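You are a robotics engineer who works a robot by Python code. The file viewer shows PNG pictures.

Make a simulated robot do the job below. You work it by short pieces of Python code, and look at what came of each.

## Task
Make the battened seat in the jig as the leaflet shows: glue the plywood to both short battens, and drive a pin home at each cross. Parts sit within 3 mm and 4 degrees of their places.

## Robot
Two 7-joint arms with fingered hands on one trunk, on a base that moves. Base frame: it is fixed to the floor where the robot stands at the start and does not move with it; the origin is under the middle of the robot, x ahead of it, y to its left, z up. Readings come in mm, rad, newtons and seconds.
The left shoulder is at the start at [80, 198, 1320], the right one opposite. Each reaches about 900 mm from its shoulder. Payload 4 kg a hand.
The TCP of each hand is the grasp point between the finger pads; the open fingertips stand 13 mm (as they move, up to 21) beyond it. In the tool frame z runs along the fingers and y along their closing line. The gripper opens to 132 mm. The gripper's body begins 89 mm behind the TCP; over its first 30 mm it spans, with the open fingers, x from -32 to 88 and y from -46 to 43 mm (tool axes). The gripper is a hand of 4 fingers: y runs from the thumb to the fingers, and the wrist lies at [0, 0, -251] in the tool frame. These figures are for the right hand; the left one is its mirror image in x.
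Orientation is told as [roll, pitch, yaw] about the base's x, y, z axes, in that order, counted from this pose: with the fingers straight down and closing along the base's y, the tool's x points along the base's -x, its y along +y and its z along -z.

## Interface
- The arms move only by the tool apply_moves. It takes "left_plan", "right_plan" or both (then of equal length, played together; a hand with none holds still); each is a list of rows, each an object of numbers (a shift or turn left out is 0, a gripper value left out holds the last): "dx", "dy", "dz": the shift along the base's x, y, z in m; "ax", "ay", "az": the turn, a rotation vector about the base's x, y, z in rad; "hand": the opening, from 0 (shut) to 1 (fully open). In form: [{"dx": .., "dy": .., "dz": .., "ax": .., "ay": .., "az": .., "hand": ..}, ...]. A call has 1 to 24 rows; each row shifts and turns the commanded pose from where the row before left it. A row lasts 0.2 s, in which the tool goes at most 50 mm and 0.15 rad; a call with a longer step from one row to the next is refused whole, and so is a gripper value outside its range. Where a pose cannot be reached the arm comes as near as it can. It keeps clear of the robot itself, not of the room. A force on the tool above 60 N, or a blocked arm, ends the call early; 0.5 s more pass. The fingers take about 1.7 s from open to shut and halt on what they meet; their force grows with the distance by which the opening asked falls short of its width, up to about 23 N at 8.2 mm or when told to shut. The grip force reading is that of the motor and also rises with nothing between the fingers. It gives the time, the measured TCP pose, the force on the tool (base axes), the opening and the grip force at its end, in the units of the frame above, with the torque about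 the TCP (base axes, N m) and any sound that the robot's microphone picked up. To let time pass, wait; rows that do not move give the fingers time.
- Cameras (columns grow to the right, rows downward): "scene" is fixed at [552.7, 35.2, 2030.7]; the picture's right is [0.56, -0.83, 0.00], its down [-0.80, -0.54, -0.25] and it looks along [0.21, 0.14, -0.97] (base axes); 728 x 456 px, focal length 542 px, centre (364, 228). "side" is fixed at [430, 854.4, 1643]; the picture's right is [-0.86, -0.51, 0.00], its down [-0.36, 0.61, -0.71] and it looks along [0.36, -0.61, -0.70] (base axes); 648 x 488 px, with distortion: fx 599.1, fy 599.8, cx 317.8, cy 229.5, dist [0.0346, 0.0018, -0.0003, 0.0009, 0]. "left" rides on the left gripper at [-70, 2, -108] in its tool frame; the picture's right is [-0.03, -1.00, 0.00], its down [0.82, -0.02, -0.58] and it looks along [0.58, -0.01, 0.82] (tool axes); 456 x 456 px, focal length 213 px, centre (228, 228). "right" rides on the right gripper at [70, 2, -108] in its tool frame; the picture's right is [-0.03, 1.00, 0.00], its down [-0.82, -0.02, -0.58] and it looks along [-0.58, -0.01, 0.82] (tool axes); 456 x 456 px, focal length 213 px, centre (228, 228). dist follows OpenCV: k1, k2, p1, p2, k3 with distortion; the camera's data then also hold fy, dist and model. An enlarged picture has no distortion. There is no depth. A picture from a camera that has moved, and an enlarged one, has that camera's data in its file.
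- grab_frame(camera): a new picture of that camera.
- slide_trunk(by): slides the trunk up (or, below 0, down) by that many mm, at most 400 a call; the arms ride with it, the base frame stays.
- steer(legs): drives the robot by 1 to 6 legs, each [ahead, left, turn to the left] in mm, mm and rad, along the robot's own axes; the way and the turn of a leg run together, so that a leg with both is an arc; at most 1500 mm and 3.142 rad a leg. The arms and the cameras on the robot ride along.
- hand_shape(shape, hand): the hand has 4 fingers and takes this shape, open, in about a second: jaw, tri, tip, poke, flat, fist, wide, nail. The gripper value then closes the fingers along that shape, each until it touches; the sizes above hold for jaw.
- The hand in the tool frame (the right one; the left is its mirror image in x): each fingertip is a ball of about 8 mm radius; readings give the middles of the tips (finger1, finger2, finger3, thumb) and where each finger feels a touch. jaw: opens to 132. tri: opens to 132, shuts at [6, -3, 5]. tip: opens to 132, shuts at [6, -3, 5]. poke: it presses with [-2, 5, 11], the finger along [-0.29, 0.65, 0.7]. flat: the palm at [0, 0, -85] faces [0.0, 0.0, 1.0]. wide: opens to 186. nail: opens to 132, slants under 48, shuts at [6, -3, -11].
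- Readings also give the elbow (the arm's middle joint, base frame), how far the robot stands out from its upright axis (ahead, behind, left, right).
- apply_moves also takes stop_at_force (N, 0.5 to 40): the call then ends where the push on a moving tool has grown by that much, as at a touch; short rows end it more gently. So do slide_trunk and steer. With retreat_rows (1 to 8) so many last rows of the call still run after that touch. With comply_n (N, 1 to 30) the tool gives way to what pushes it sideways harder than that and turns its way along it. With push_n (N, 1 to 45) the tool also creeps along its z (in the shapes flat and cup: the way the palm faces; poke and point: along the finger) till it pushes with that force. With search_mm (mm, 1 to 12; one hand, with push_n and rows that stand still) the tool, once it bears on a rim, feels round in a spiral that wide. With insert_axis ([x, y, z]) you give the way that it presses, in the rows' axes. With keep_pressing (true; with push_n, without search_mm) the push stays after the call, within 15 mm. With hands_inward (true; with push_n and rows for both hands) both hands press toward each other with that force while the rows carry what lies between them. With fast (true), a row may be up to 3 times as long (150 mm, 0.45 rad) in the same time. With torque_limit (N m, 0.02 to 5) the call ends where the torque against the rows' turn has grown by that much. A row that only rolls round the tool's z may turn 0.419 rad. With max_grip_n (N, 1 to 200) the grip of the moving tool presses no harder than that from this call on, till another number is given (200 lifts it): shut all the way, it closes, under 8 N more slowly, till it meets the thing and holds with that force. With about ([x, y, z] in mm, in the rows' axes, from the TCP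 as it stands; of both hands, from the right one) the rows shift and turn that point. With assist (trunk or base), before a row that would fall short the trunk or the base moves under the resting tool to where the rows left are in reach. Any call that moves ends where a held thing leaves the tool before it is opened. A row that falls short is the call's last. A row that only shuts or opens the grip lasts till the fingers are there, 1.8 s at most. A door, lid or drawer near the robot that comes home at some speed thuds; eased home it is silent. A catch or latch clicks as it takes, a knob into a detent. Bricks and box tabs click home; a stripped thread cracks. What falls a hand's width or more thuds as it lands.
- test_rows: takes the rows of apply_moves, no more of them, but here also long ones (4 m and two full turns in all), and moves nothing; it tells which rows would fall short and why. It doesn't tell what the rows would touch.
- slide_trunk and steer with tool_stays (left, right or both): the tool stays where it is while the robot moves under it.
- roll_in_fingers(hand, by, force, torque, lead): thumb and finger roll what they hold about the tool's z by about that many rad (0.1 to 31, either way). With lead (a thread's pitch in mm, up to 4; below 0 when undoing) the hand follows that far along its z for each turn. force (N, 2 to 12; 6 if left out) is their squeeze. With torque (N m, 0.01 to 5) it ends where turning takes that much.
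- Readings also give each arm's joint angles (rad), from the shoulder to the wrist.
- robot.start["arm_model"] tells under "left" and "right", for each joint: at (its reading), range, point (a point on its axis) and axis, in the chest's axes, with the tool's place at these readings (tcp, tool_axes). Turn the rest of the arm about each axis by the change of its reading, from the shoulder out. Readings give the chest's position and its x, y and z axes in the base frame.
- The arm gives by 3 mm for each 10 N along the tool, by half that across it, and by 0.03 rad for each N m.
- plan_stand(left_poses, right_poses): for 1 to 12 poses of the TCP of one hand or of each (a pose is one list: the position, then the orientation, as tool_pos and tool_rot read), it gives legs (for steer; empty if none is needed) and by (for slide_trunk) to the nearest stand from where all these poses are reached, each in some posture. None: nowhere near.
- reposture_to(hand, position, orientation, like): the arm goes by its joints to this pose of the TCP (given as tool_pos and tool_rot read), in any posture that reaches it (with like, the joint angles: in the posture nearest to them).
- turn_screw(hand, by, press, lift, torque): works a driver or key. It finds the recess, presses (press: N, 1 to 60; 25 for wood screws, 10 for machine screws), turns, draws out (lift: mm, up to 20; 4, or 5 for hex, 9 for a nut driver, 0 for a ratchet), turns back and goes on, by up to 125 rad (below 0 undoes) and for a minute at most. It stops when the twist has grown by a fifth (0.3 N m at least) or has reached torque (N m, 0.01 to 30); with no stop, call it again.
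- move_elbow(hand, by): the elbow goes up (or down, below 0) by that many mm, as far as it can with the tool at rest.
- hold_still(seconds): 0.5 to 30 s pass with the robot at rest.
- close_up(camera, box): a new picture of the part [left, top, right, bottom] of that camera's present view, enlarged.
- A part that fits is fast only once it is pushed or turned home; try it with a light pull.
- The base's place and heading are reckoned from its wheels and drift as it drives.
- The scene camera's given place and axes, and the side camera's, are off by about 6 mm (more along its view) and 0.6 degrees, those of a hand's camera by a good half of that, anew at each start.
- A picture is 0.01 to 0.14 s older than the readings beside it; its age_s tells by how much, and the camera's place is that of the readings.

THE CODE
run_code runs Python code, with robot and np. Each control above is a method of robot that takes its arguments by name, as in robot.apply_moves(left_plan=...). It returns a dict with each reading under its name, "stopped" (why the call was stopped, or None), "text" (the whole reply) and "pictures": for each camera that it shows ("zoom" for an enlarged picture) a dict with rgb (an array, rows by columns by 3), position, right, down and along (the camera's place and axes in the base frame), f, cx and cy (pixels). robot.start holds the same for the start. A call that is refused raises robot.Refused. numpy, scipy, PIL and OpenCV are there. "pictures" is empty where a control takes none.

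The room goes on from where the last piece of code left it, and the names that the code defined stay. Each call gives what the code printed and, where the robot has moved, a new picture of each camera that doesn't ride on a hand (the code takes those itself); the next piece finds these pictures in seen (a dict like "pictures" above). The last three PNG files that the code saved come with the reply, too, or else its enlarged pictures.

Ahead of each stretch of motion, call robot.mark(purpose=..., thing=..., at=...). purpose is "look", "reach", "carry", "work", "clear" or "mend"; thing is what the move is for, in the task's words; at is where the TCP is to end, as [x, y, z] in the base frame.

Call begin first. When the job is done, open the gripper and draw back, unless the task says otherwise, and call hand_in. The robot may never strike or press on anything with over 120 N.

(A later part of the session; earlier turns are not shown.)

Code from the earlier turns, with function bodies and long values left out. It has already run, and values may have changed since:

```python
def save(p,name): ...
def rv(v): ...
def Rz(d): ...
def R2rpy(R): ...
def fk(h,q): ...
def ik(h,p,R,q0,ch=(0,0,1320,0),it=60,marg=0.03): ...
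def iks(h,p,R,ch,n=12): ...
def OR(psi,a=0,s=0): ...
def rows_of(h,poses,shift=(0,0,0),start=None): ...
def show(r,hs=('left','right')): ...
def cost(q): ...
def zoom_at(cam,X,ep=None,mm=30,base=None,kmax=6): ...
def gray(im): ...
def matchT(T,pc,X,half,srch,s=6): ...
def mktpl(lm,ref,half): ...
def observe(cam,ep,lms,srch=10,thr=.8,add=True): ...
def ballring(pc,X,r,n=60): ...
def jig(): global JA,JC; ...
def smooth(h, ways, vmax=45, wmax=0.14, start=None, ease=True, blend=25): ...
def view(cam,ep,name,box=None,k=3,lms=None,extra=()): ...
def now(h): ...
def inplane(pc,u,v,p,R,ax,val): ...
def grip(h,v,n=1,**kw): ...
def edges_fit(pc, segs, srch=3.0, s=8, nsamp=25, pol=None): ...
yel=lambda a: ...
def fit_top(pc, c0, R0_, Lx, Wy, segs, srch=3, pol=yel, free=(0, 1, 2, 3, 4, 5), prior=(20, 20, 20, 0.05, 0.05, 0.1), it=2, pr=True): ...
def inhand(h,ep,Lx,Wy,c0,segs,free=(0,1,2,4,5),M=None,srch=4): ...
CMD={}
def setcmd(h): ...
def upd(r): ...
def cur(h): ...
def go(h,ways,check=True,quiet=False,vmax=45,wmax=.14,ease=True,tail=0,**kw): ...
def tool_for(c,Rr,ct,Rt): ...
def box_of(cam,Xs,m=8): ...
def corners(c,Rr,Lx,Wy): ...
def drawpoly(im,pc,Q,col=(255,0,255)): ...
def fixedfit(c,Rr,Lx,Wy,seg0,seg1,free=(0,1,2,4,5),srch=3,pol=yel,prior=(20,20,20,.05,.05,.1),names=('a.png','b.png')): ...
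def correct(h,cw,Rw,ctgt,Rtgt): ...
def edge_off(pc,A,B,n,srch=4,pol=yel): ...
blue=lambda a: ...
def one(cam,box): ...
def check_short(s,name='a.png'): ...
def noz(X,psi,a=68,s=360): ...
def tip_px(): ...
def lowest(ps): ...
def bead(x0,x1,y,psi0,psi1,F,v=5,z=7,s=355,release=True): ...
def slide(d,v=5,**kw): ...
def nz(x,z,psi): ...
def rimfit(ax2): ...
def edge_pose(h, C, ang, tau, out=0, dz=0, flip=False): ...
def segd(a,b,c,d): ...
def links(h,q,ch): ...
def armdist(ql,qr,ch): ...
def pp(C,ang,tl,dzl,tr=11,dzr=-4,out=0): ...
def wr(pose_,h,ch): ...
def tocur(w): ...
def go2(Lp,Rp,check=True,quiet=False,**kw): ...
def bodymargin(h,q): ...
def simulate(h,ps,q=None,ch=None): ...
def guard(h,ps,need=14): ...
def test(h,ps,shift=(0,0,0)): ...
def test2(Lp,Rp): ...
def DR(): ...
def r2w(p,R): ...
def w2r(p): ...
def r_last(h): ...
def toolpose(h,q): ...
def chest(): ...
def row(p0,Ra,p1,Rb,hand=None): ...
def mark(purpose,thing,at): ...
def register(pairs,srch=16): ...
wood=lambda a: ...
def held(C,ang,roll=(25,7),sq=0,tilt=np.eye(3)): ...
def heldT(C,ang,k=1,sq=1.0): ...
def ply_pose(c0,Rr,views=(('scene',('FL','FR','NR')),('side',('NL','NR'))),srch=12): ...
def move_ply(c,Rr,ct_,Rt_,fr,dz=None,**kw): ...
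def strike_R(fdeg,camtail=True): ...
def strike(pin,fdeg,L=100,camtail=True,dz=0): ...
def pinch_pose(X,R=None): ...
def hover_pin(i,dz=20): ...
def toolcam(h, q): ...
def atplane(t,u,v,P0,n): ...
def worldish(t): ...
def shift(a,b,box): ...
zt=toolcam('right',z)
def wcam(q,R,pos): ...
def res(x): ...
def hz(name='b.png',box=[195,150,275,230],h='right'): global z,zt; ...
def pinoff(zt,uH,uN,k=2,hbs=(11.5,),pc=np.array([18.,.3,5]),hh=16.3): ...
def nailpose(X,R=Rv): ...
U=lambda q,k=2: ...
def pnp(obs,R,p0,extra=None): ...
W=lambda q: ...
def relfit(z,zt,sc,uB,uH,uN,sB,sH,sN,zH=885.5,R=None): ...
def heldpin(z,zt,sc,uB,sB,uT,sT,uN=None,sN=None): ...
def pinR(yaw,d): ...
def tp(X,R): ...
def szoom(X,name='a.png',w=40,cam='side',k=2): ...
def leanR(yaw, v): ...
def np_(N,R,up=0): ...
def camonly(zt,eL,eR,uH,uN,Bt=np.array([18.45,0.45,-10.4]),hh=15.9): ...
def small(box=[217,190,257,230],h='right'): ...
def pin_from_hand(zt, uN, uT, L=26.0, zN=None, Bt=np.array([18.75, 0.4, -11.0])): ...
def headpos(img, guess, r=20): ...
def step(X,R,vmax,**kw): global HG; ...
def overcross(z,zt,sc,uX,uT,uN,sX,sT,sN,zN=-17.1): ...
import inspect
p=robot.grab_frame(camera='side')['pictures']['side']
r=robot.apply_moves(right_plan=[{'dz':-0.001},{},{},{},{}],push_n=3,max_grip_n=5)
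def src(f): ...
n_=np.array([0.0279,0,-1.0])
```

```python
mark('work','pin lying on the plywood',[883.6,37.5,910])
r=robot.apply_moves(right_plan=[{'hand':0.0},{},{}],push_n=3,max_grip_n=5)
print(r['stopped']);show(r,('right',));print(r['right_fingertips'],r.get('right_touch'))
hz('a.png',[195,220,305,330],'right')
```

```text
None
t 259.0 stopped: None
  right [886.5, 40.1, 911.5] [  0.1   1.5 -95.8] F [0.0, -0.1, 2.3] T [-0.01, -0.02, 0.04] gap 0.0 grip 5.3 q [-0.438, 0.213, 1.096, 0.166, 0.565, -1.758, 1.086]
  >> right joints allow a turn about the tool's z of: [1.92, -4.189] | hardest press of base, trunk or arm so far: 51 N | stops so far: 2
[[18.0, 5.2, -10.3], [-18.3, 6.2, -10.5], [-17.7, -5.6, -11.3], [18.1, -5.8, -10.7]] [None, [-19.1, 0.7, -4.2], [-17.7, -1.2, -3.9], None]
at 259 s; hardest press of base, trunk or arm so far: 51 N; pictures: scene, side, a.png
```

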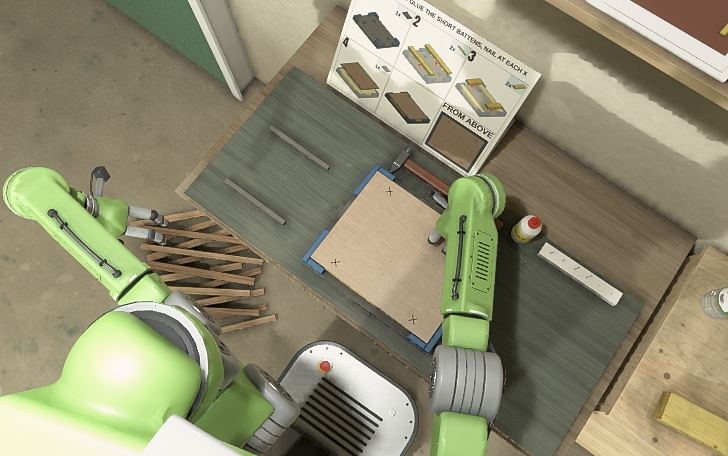

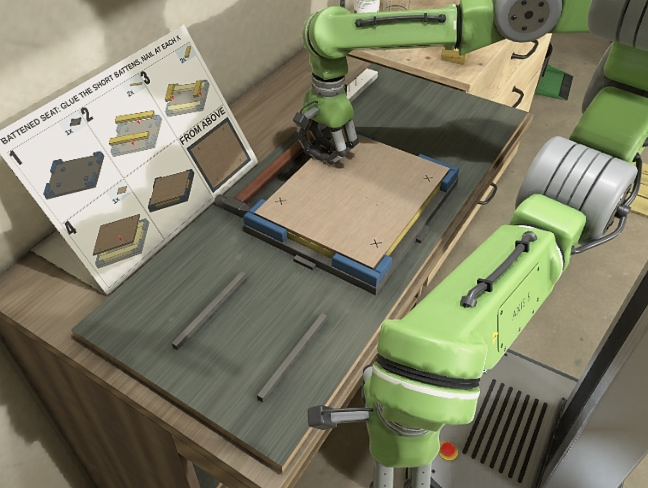

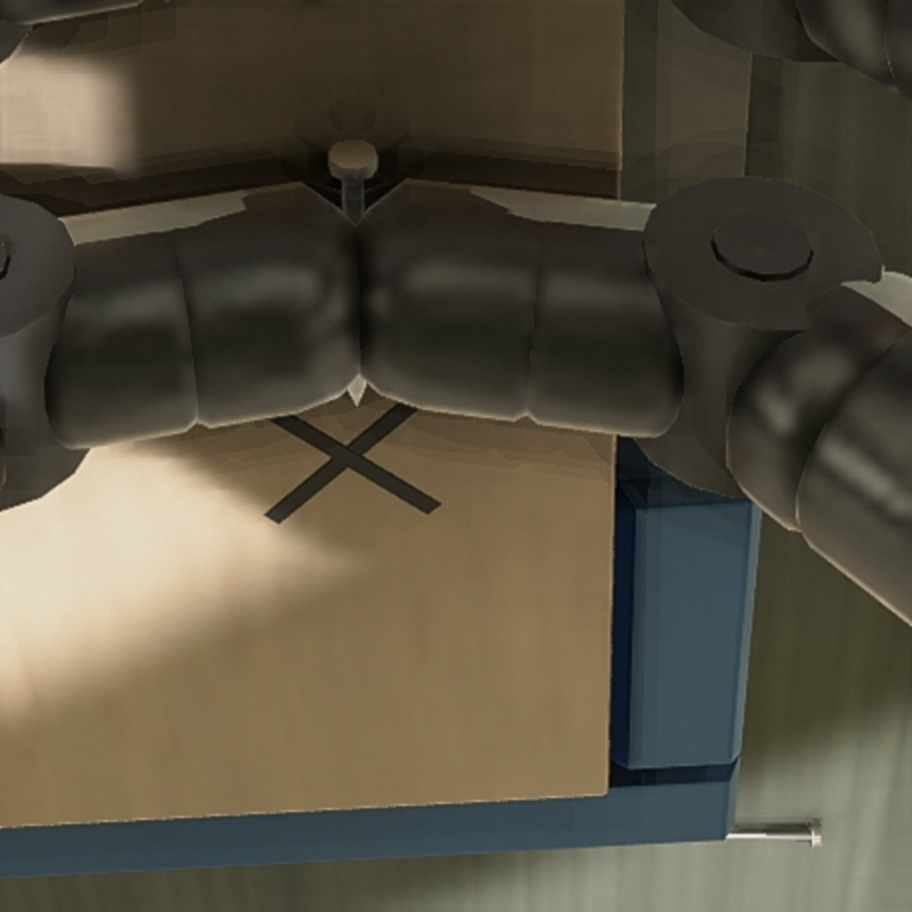

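```python
r=robot.apply_moves(right_plan=[{'hand':0.0},{},{}],push_n=3,max_grip_n=11)
print(r['stopped']);show(r,('right',));print(r['right_fingertips'],r.get('right_touch'))
hz('a.png',[215,225,275,285],'right')
```

```text
None
t 259.8 stopped: None
  right [886.3, 40.0, 911.4] [  0.1   1.5 -95.8] F [1.1, 0.0, 4.1] T [-0.07, -0.01, 0.03] gap 0.0 grip 4.9 q [-0.438, 0.213, 1.096, 0.166, 0.565, -1.758, 1.086]
  >> right joints allow a turn about the tool's z of: [1.92, -4.189] | hardest press of base, trunk or arm so far: 51 N | stops so far: 2
[[18.0, 5.2, -10.3], [-18.3, 6.2, -10.5], [-17.7, -5.6, -11.3], [18.1, -5.8, -10.7]] [None, [-18.7, 1.9, -4.1], [-18.6, -1.2, -3.5], None]
at 260 s; hardest press of base, trunk or arm so far: 51 N; pictures: scene, side, a.png
```

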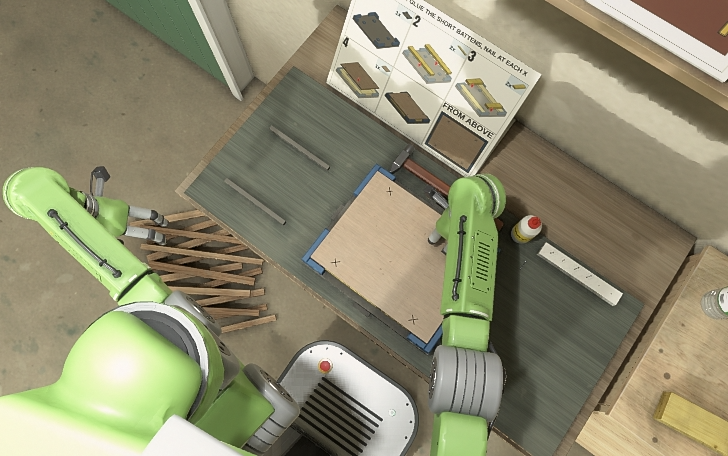

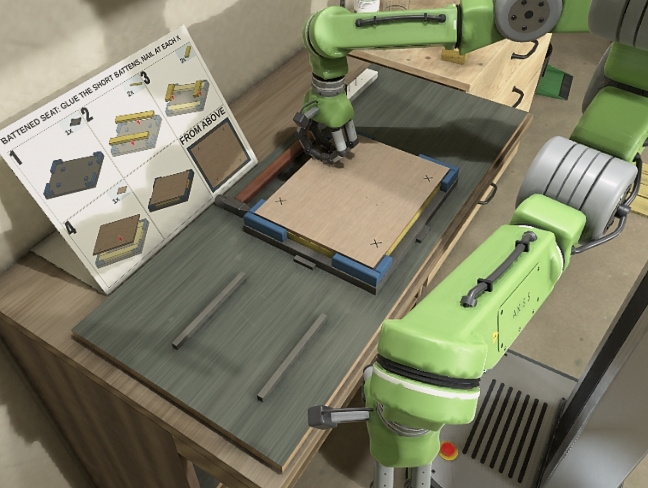

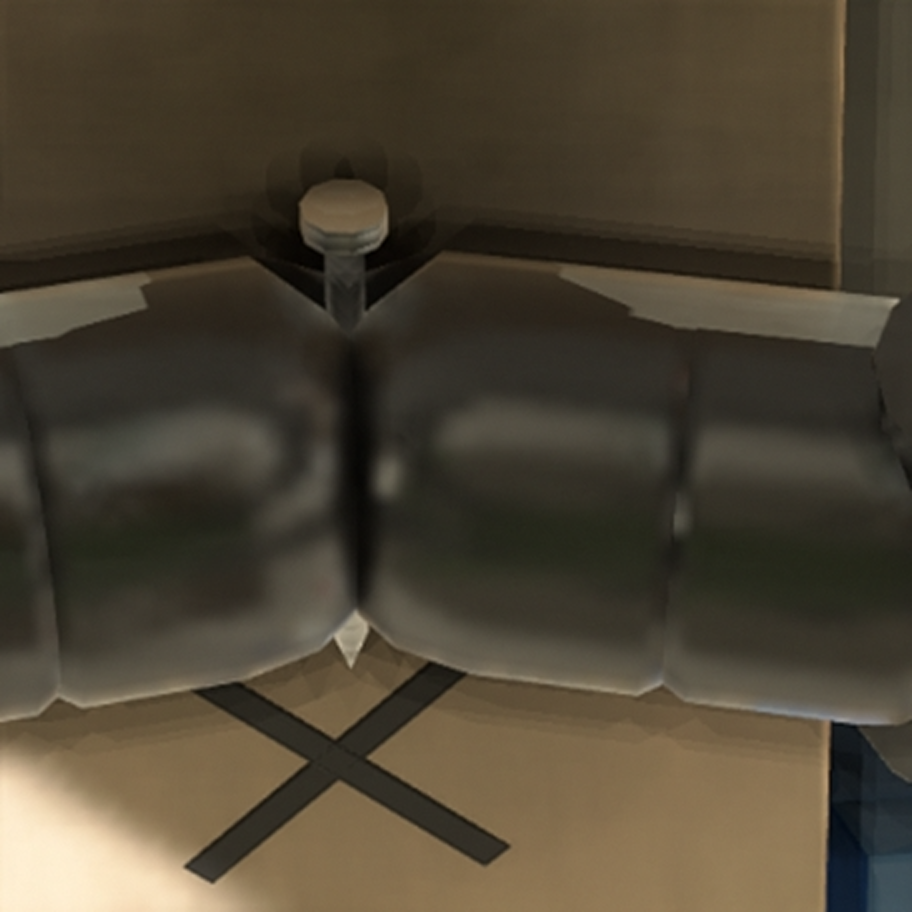

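```python
print(r['text'][:1500])
r=robot.apply_moves(right_plan=[{'hand':0.0},{'hand':0.0},{'hand':0.0}],max_grip_n=11)
print(r['stopped']);show(r,('right',));print(r['right_fingertips'],r.get('right_touch'))
hz('a.png',[215,225,275,285],'right')
```

```text
t: 259.8
left_tool_pos: [514.4, 542.1, 999.1]
left_tool_rot: [-0.248, -0.002, 0.585]
left_contact_force: [-0.5, 0.1, 0.7]
left_mean force: [-0.09, 0.22, 0.13]
left_torque: [-0.01, 0.02, -0.03]
left_finger_gap: 83.1
left_grasp_force: 0.0
left_shape: jaw
left_fingertips: [[-18.7, 48.1, 5.4], [18.1, 48.2, 5.1], [18.0, -47.2, 5.0], [-18.9, -47.6, 4.9]]
left_joint angles: [1.419, -0.52, 1.623, 0.691, 1.239, -2.594, 1.843]
left_elbow: [436.4, 290.1, 1213.6]
right_tool_pos: [886.3, 40.0, 911.4]
right_tool_rot: [0.001, 0.026, -1.672]
right_contact_force: [1.1, 0.0, 4.1]
right_mean force: [0.89, 0.31, 3.06]
right_torque: [-0.07, -0.01, 0.03]
right_finger_gap: 0.0
right_grasp_force: 4.9
right_shape: nail
right_fingertips: [[18.0, 5.2, -10.3], [-18.3, 6.2, -10.5], [-17.7, -5.6, -11.3], [18.1, -5.8, -10.7]]
right_touch: [-, [-18.7, 1.9, -4.1], [-18.6, -1.2, -3.5], -]
right_joint angles: [-0.438, 0.213, 1.096, 0.166, 0.565, -1.758, 1.086]
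right_elbow: [610.3, -99.7, 1227.8]
right joints allow a turn about the tool's z of: [1.92, -4.189]
trunk travel left (down, up): [-811.0, 29.0]
robot x, y, heading: [341.9, 13.2, 0.009]
stands out: [604.0, 275.0, 642.0, 286.0]
chest position: [347.0, 12.4, 1400.8]
chest axes: [[1.0, 0.0063, -0.0013], [-0.0063, 1.0, -0.0014], [0.0013, 0.0014, 1.0]]
hardest press of base, trunk or arm so far: 51 N
stops so far: 2
None
t 260.5 stopped: None
  right [886.3, 40.0, 911.4] [  0.1   1.5 -95.8] F [0.6, 0.5, 3.4] T [-0.04, -0.01, 0.0] gap 0.0 grip 4.9 q [-0.438, 0.213, 1.096, 0.166, 0.565, -1.758, 1.086]
  >> right joints allow a turn about the tool's z of: [1.92, -4.189] | hardest press of base, trunk or arm so far: 51 N | stops so far: 2
[[18.0, 5.2, -10.3], [-18.3, 6.2, -10.5], [-17.7, -5.6, -11.3], [18.1, -5.8, -10.7]] [None, [-19.6, 1.9, -3.8], [-18.2, -1.0, -3.4], None]
at 261 s; hardest press of base, trunk or arm so far: 51 N; pictures: scene, side, a.png
```

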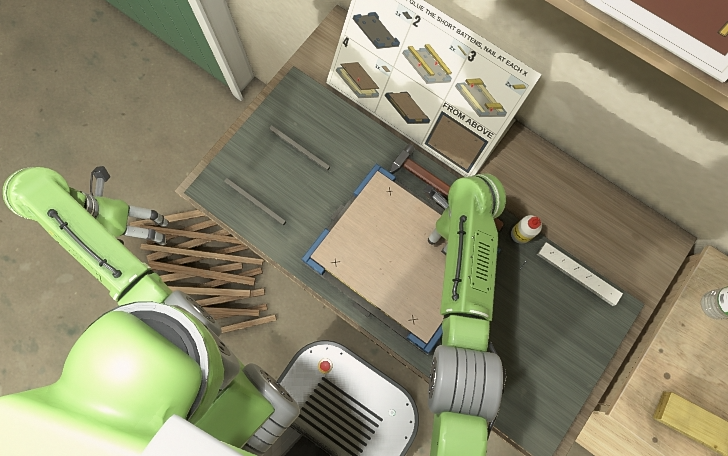

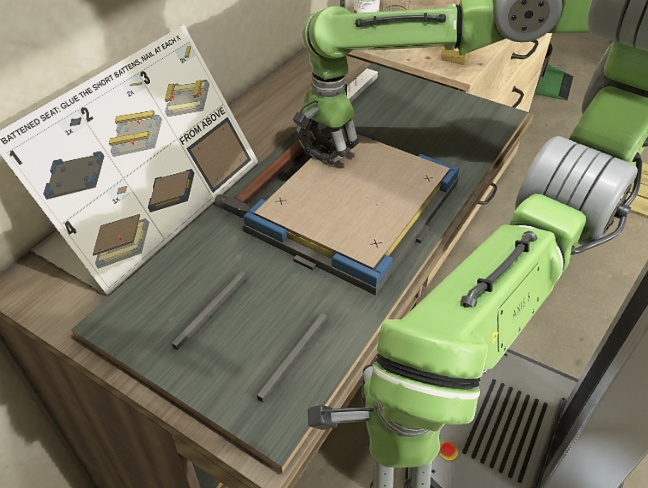

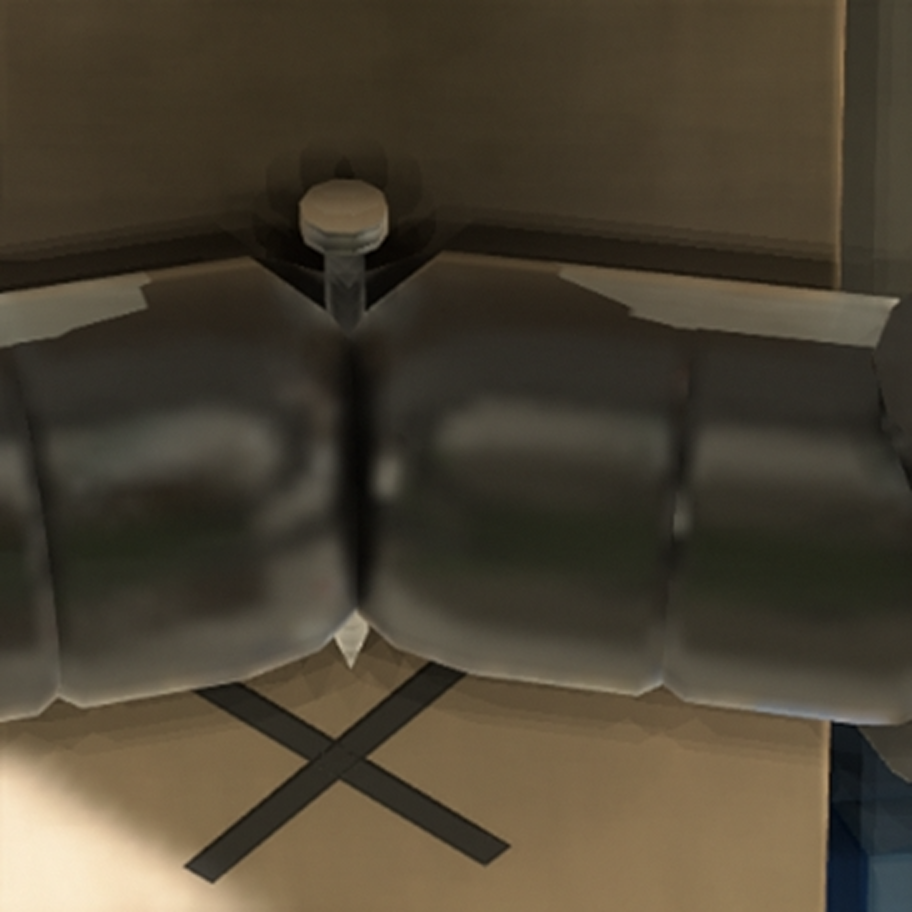

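```python
r=robot.apply_moves(right_plan=[{'hand':0.002},{},{}],max_grip_n=11)
print(r['stopped']);show(r,('right',));print(r['right_fingertips'],r.get('right_touch'))
hz('a.png',[215,225,275,285],'right')
```

```text
None
t 261.2 stopped: None
  right [886.3, 40.0, 911.4] [  0.1   1.5 -95.8] F [0.4, 0.8, 4.1] T [-0.07, -0.03, 0.01] gap 0.0 grip 4.7 q [-0.438, 0.213, 1.096, 0.166, 0.565, -1.758, 1.086]
  >> right joints allow a turn about the tool's z of: [1.92, -4.189] | hardest press of base, trunk or arm so far: 51 N | stops so far: 2
[[18.0, 5.2, -10.3], [-18.3, 6.2, -10.5], [-17.7, -5.6, -11.3], [18.1, -5.8, -10.7]] [None, [-18.2, 2.5, -4.1], [-18.6, -0.8, -4.2], None]
at 261 s; hardest press of base, trunk or arm so far: 51 N; pictures: scene, side, a.png
```

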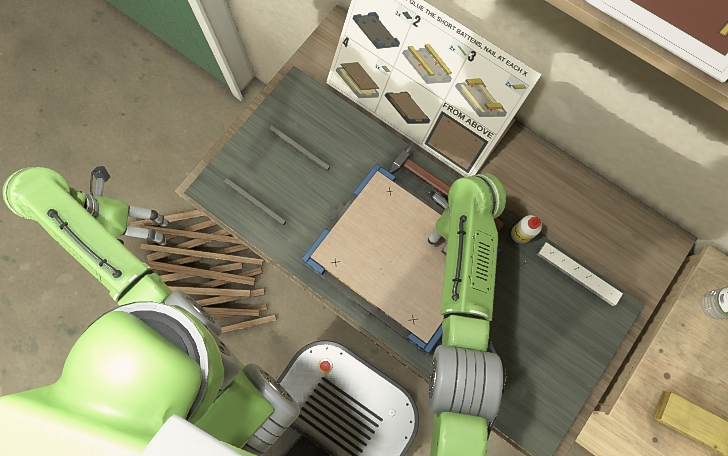

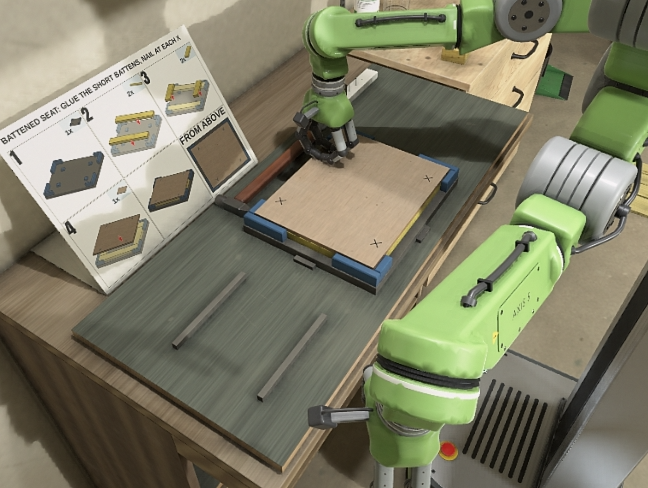

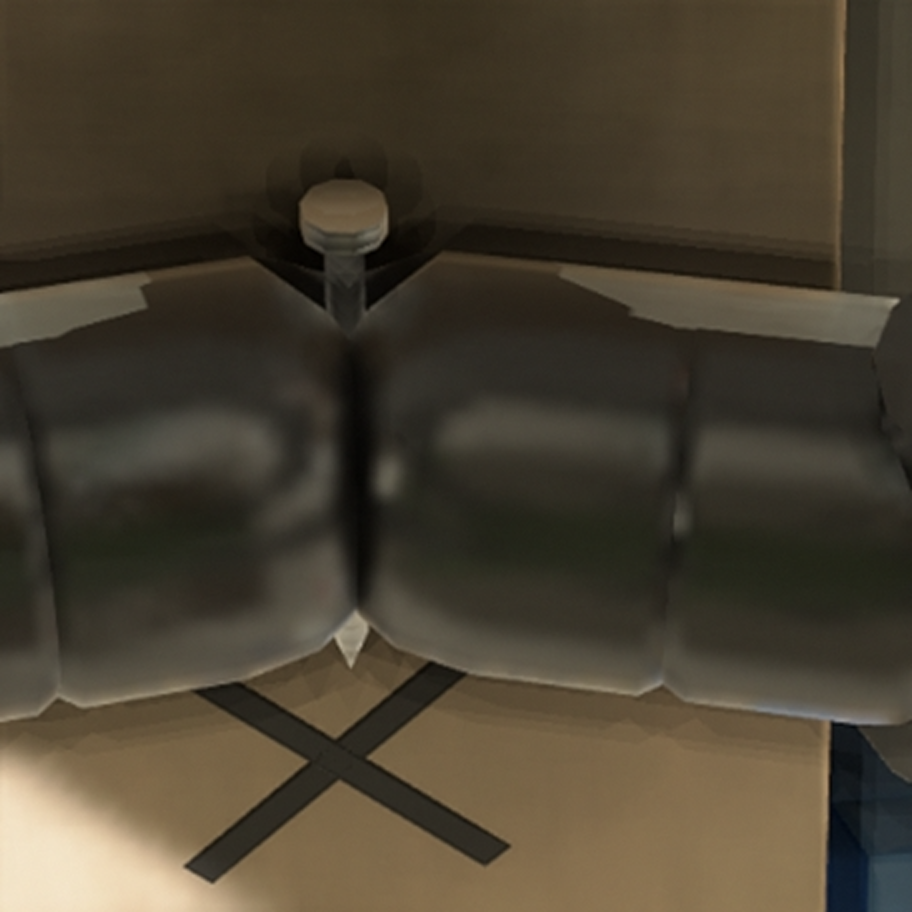

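```python
mark('carry','pin',[883.6,37.5,917])
r=robot.apply_moves(right_plan=[{'dz':0.001},{'dz':0.002},{'dz':0.002},{'dz':0.002},{}],max_grip_n=11)
print(r['stopped']);show(r,('right',));print(r['right_fingertips'],r.get('right_touch'))
hz('a.png',[215,225,275,285],'right')
```

```text
None
t 262.3 stopped: None
  right [885.2, 38.9, 916.7] [  0.1   1.6 -95.8] F [0.0, 0.4, -0.4] T [-0.01, -0.04, -0.01] gap 0.0 grip 4.6 q [-0.436, 0.199, 1.121, 0.183, 0.585, -1.794, 1.103]
  >> right joints allow a turn about the tool's z of: [1.92, -4.189] | hardest press of base, trunk or arm so far: 51 N | stops so far: 2
[[18.0, 5.2, -10.3], [-18.3, 6.2, -10.5], [-17.7, -5.6, -11.3], [18.1, -5.8, -10.7]] [None, [-18.1, 0.2, -3.9], [-17.4, -0.5, -4.1], None]
at 262 s; hardest press of base, trunk or arm so far: 51 N; pictures: scene, side, a.png
```

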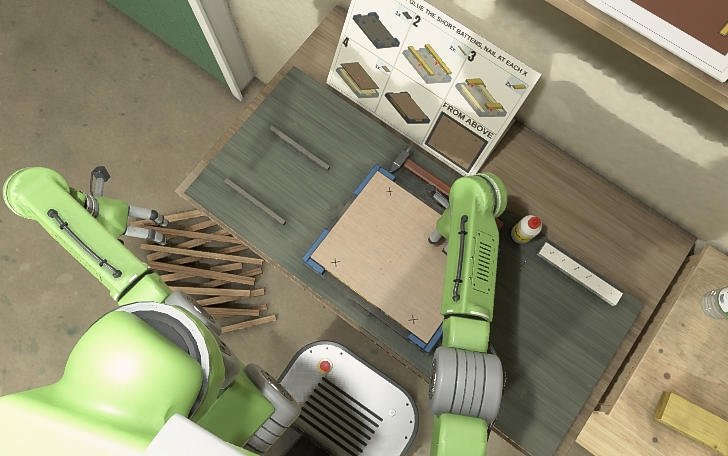

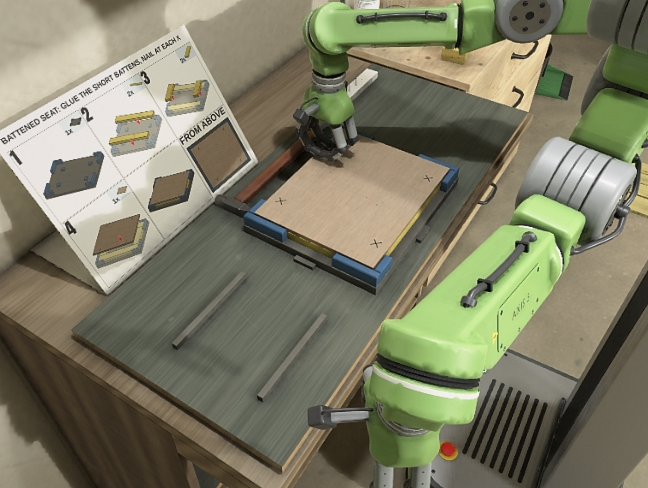

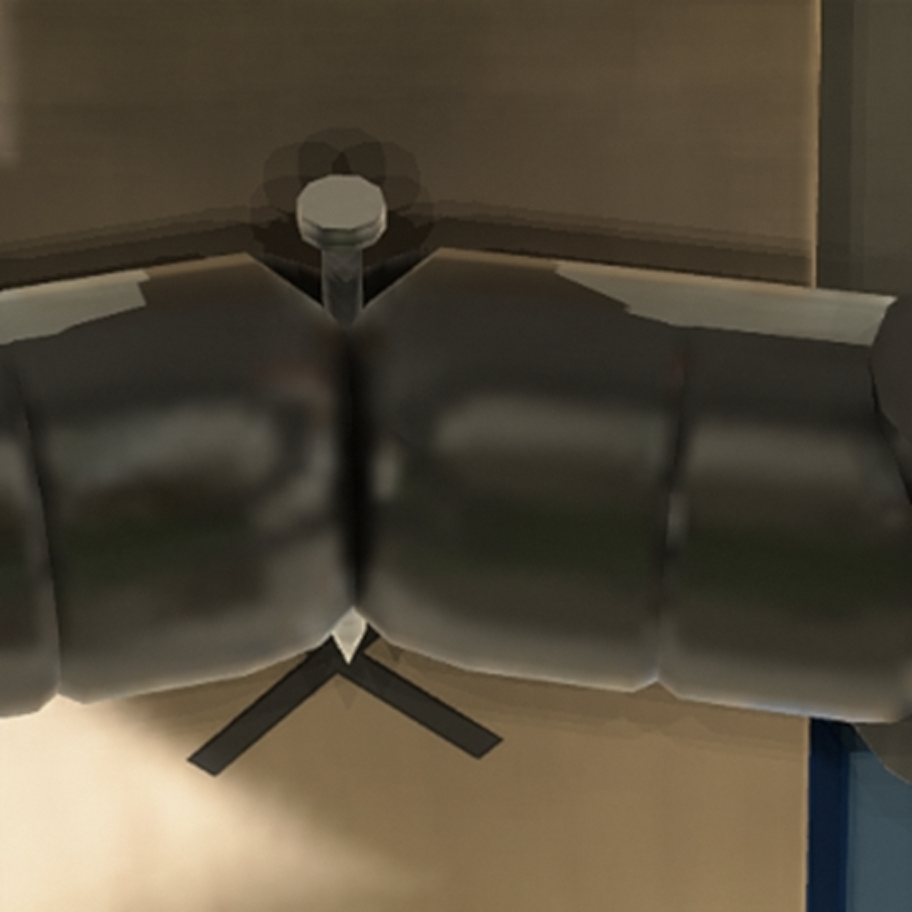

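```python
setcmd('right');print(CMD['right'])
szoom(np.array([975,223,882.]),'a.png',w=45,cam='side')
szoom(np.array([975,223,882.]),'b.png',w=30,cam='scene')
p=robot.grab_frame(camera='right')['pictures']['right'];save(U(p,2),'c.png')
```

```text
(array([882.22500852,  36.18187242, 917.65239602]), array([[ 0.09972592,  0.99501403,  0.00134882],
       [ 0.99466158, -0.09972653,  0.02651329],
       [ 0.02651561, -0.00130244, -0.99964755]]))
at 262 s; hardest press of base, trunk or arm so far: 51 N; pictures: a.png, b.png, c.png
```

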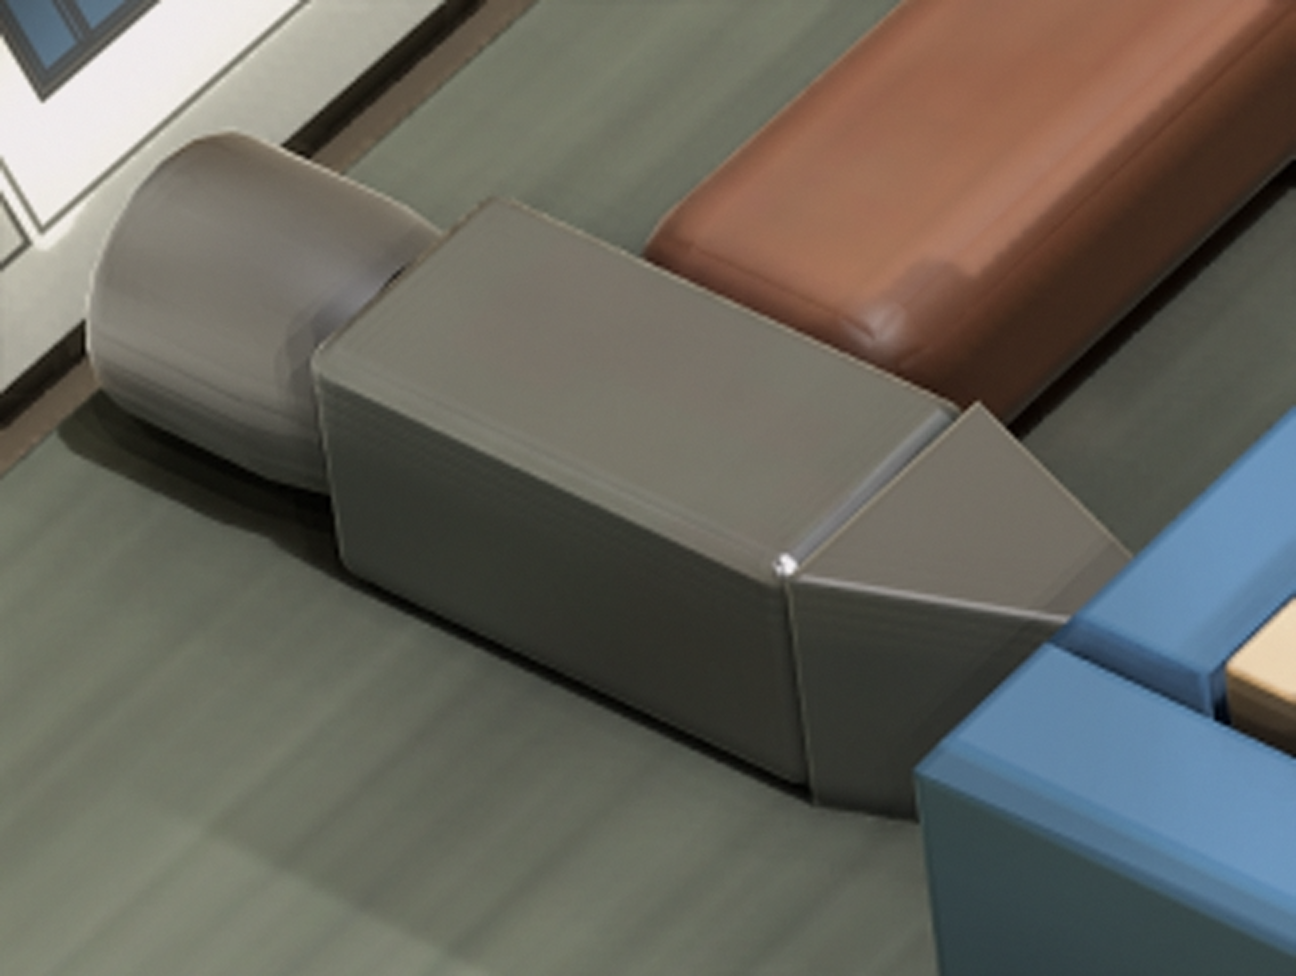

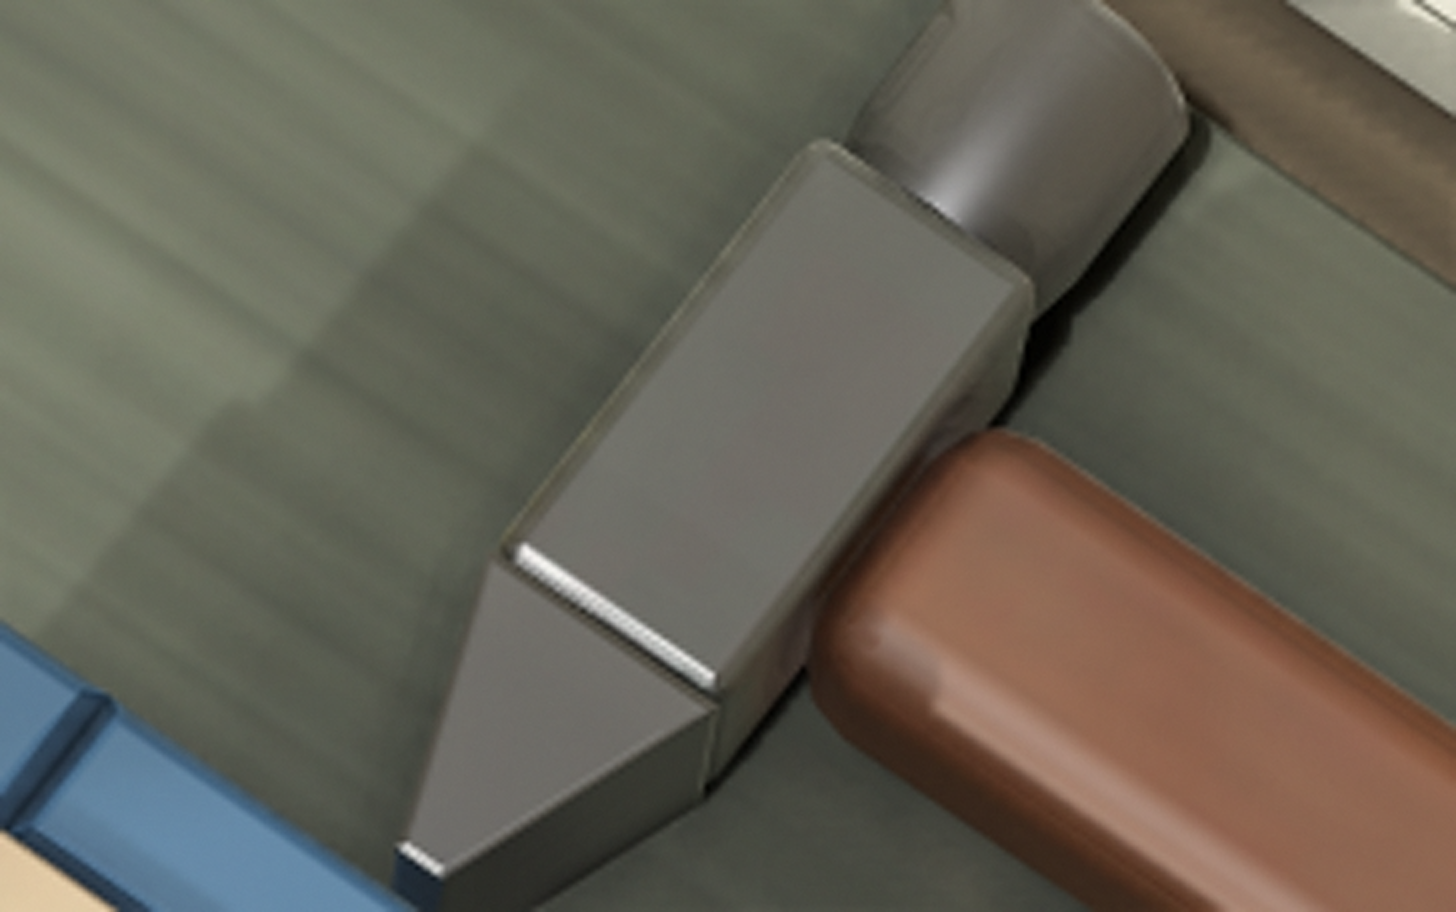

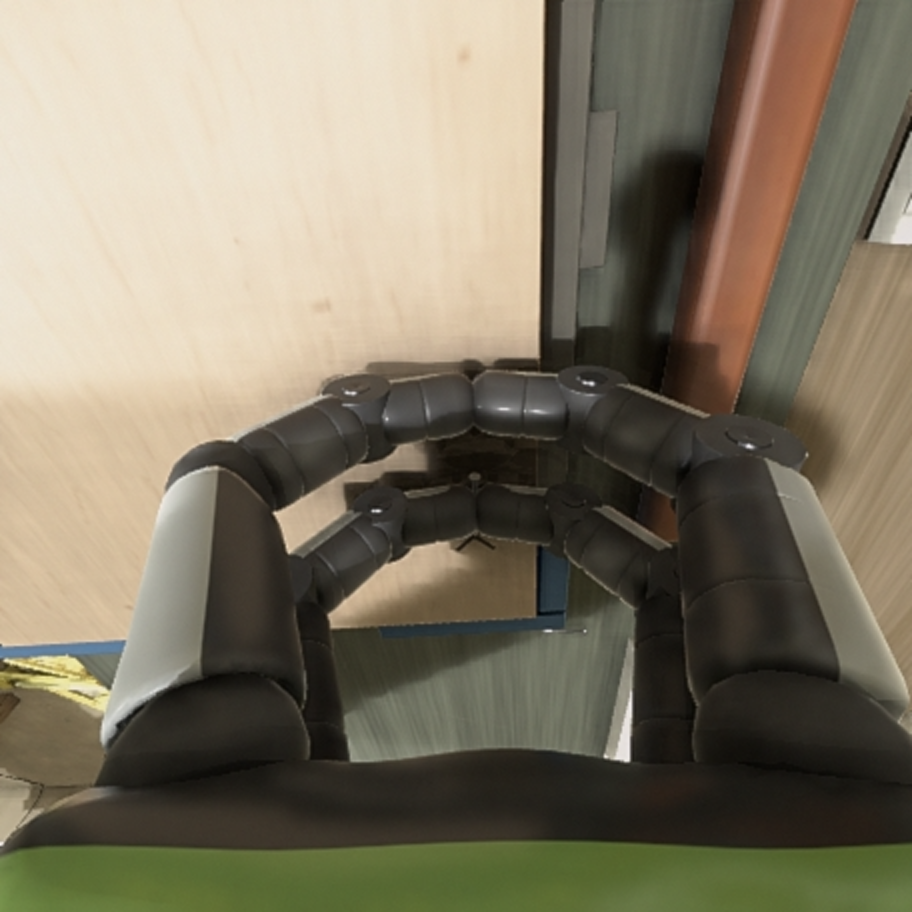

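```python
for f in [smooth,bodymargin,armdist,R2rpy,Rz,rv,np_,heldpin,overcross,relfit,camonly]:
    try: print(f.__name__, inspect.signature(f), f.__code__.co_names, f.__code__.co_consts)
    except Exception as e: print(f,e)
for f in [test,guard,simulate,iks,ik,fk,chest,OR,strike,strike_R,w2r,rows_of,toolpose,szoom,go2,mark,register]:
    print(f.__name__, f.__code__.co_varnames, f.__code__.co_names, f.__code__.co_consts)
print(chest())
print(OR(90,0,0),OR(0,30,0))
am=robot.start['arm_model']['right'];print(am)
```

```text
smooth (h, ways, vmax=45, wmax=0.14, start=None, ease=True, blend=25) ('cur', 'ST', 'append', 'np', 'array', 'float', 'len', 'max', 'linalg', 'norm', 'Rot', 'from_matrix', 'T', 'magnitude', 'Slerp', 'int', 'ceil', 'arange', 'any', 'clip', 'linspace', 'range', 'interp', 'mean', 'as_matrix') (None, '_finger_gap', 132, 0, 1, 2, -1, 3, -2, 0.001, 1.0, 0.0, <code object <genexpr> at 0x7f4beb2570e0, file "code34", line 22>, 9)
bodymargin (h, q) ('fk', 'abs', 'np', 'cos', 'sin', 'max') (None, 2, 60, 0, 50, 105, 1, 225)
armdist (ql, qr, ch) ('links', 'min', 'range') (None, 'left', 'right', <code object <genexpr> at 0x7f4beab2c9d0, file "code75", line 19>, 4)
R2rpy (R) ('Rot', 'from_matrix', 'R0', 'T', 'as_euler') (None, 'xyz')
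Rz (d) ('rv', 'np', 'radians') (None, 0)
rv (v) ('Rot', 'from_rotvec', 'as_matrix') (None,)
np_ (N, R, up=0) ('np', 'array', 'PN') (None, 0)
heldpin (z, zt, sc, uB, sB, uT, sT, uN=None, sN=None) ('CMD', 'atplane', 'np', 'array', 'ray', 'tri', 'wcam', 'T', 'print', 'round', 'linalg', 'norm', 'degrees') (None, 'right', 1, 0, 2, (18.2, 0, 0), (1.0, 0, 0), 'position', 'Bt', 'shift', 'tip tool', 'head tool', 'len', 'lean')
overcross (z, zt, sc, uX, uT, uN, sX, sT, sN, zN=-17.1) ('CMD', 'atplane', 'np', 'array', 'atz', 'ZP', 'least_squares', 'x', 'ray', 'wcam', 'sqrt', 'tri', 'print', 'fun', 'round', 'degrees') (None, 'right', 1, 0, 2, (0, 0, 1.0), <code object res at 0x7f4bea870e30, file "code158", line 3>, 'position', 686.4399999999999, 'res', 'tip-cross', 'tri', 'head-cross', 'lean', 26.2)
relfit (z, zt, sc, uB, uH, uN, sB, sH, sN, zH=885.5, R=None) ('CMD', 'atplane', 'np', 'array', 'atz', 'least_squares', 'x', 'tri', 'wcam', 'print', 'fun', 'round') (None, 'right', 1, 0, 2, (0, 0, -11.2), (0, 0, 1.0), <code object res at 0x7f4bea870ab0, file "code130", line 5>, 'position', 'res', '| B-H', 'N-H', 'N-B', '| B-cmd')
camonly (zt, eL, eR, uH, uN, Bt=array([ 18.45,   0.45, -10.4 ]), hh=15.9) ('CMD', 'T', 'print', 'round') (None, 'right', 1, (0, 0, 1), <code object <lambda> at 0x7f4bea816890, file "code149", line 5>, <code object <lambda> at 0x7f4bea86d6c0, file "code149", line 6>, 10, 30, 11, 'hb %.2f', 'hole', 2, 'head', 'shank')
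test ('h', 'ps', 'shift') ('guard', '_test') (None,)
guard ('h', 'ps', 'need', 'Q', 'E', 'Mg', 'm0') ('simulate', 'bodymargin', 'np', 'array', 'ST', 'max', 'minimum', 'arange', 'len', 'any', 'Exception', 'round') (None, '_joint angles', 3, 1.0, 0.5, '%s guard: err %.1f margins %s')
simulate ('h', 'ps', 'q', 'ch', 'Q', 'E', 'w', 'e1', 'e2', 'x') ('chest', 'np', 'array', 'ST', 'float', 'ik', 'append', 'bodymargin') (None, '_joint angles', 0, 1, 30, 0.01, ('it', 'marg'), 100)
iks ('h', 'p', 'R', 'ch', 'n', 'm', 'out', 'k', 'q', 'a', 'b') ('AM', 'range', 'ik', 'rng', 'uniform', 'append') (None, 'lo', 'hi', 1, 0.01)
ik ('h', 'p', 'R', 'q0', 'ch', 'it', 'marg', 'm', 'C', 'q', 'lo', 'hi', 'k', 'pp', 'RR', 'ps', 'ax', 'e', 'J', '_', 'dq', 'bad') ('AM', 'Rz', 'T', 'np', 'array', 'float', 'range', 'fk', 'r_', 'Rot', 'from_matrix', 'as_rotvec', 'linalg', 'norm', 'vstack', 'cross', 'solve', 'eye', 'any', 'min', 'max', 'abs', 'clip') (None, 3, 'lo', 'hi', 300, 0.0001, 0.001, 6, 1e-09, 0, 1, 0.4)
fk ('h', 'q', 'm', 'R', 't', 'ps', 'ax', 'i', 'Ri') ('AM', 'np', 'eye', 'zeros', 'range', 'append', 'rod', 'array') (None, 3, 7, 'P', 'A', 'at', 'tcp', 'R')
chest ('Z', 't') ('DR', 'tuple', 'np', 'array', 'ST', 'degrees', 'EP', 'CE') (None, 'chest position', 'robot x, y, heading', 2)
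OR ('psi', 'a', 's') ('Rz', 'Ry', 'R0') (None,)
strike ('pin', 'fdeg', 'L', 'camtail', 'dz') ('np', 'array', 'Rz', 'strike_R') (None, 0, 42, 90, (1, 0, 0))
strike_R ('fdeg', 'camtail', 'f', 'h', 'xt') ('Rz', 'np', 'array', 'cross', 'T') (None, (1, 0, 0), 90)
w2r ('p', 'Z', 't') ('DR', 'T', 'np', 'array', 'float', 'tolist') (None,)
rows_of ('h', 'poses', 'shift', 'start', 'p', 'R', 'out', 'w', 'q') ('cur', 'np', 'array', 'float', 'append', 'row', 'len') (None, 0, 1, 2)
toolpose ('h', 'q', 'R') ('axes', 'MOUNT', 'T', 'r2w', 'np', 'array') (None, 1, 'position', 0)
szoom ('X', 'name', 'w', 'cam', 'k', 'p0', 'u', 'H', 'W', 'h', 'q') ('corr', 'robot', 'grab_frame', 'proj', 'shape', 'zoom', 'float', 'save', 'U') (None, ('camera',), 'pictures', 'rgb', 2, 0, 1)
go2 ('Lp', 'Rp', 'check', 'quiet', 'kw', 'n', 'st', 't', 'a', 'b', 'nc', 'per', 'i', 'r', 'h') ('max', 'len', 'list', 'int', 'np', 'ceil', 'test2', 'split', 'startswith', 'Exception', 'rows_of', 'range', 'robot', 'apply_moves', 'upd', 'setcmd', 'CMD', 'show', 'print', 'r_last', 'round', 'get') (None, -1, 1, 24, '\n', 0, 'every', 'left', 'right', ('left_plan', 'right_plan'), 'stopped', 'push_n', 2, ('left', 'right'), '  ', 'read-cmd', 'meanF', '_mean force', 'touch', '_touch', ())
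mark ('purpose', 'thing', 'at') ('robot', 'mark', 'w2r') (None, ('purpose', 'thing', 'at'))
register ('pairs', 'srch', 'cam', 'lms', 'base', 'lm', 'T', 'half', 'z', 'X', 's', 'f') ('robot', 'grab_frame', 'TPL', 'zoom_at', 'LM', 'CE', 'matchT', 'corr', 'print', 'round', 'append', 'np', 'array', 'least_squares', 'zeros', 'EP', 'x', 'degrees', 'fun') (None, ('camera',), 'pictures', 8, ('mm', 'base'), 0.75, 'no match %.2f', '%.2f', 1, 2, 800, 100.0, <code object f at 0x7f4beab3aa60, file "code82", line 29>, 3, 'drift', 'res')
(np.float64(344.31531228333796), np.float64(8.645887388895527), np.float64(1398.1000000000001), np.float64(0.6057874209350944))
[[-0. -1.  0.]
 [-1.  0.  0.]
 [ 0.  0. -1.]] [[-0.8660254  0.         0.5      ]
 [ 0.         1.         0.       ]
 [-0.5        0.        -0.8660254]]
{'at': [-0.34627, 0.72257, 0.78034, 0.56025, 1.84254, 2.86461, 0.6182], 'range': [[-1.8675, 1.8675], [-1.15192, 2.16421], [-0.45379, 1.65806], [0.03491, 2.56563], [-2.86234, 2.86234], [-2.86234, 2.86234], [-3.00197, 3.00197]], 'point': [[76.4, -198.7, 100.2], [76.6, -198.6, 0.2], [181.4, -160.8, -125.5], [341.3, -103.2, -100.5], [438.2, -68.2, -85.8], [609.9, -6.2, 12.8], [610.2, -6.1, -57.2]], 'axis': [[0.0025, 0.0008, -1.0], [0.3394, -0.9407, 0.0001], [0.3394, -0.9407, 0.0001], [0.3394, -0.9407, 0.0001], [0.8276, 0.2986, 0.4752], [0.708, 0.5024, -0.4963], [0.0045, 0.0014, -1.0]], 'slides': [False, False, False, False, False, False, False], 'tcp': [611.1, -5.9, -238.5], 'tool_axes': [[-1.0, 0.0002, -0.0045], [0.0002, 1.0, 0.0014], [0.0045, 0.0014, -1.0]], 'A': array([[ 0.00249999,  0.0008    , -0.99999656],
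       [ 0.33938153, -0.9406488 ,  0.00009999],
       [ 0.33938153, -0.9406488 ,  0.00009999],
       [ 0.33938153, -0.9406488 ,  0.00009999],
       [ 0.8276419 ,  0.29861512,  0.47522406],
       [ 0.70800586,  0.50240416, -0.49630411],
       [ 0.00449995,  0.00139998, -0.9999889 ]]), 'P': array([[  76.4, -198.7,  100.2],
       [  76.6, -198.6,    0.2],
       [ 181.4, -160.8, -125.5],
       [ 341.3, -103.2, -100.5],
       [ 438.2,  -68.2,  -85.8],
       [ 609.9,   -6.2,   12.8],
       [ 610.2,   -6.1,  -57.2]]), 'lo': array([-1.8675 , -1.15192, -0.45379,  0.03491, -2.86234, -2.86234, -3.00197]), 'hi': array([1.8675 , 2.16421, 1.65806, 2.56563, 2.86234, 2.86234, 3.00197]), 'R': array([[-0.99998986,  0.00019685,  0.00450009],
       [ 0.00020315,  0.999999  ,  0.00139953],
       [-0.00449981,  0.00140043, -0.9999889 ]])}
at 262 s; hardest press of base, trunk or arm so far: 51 N; pictures: none, as the robot has not moved
```

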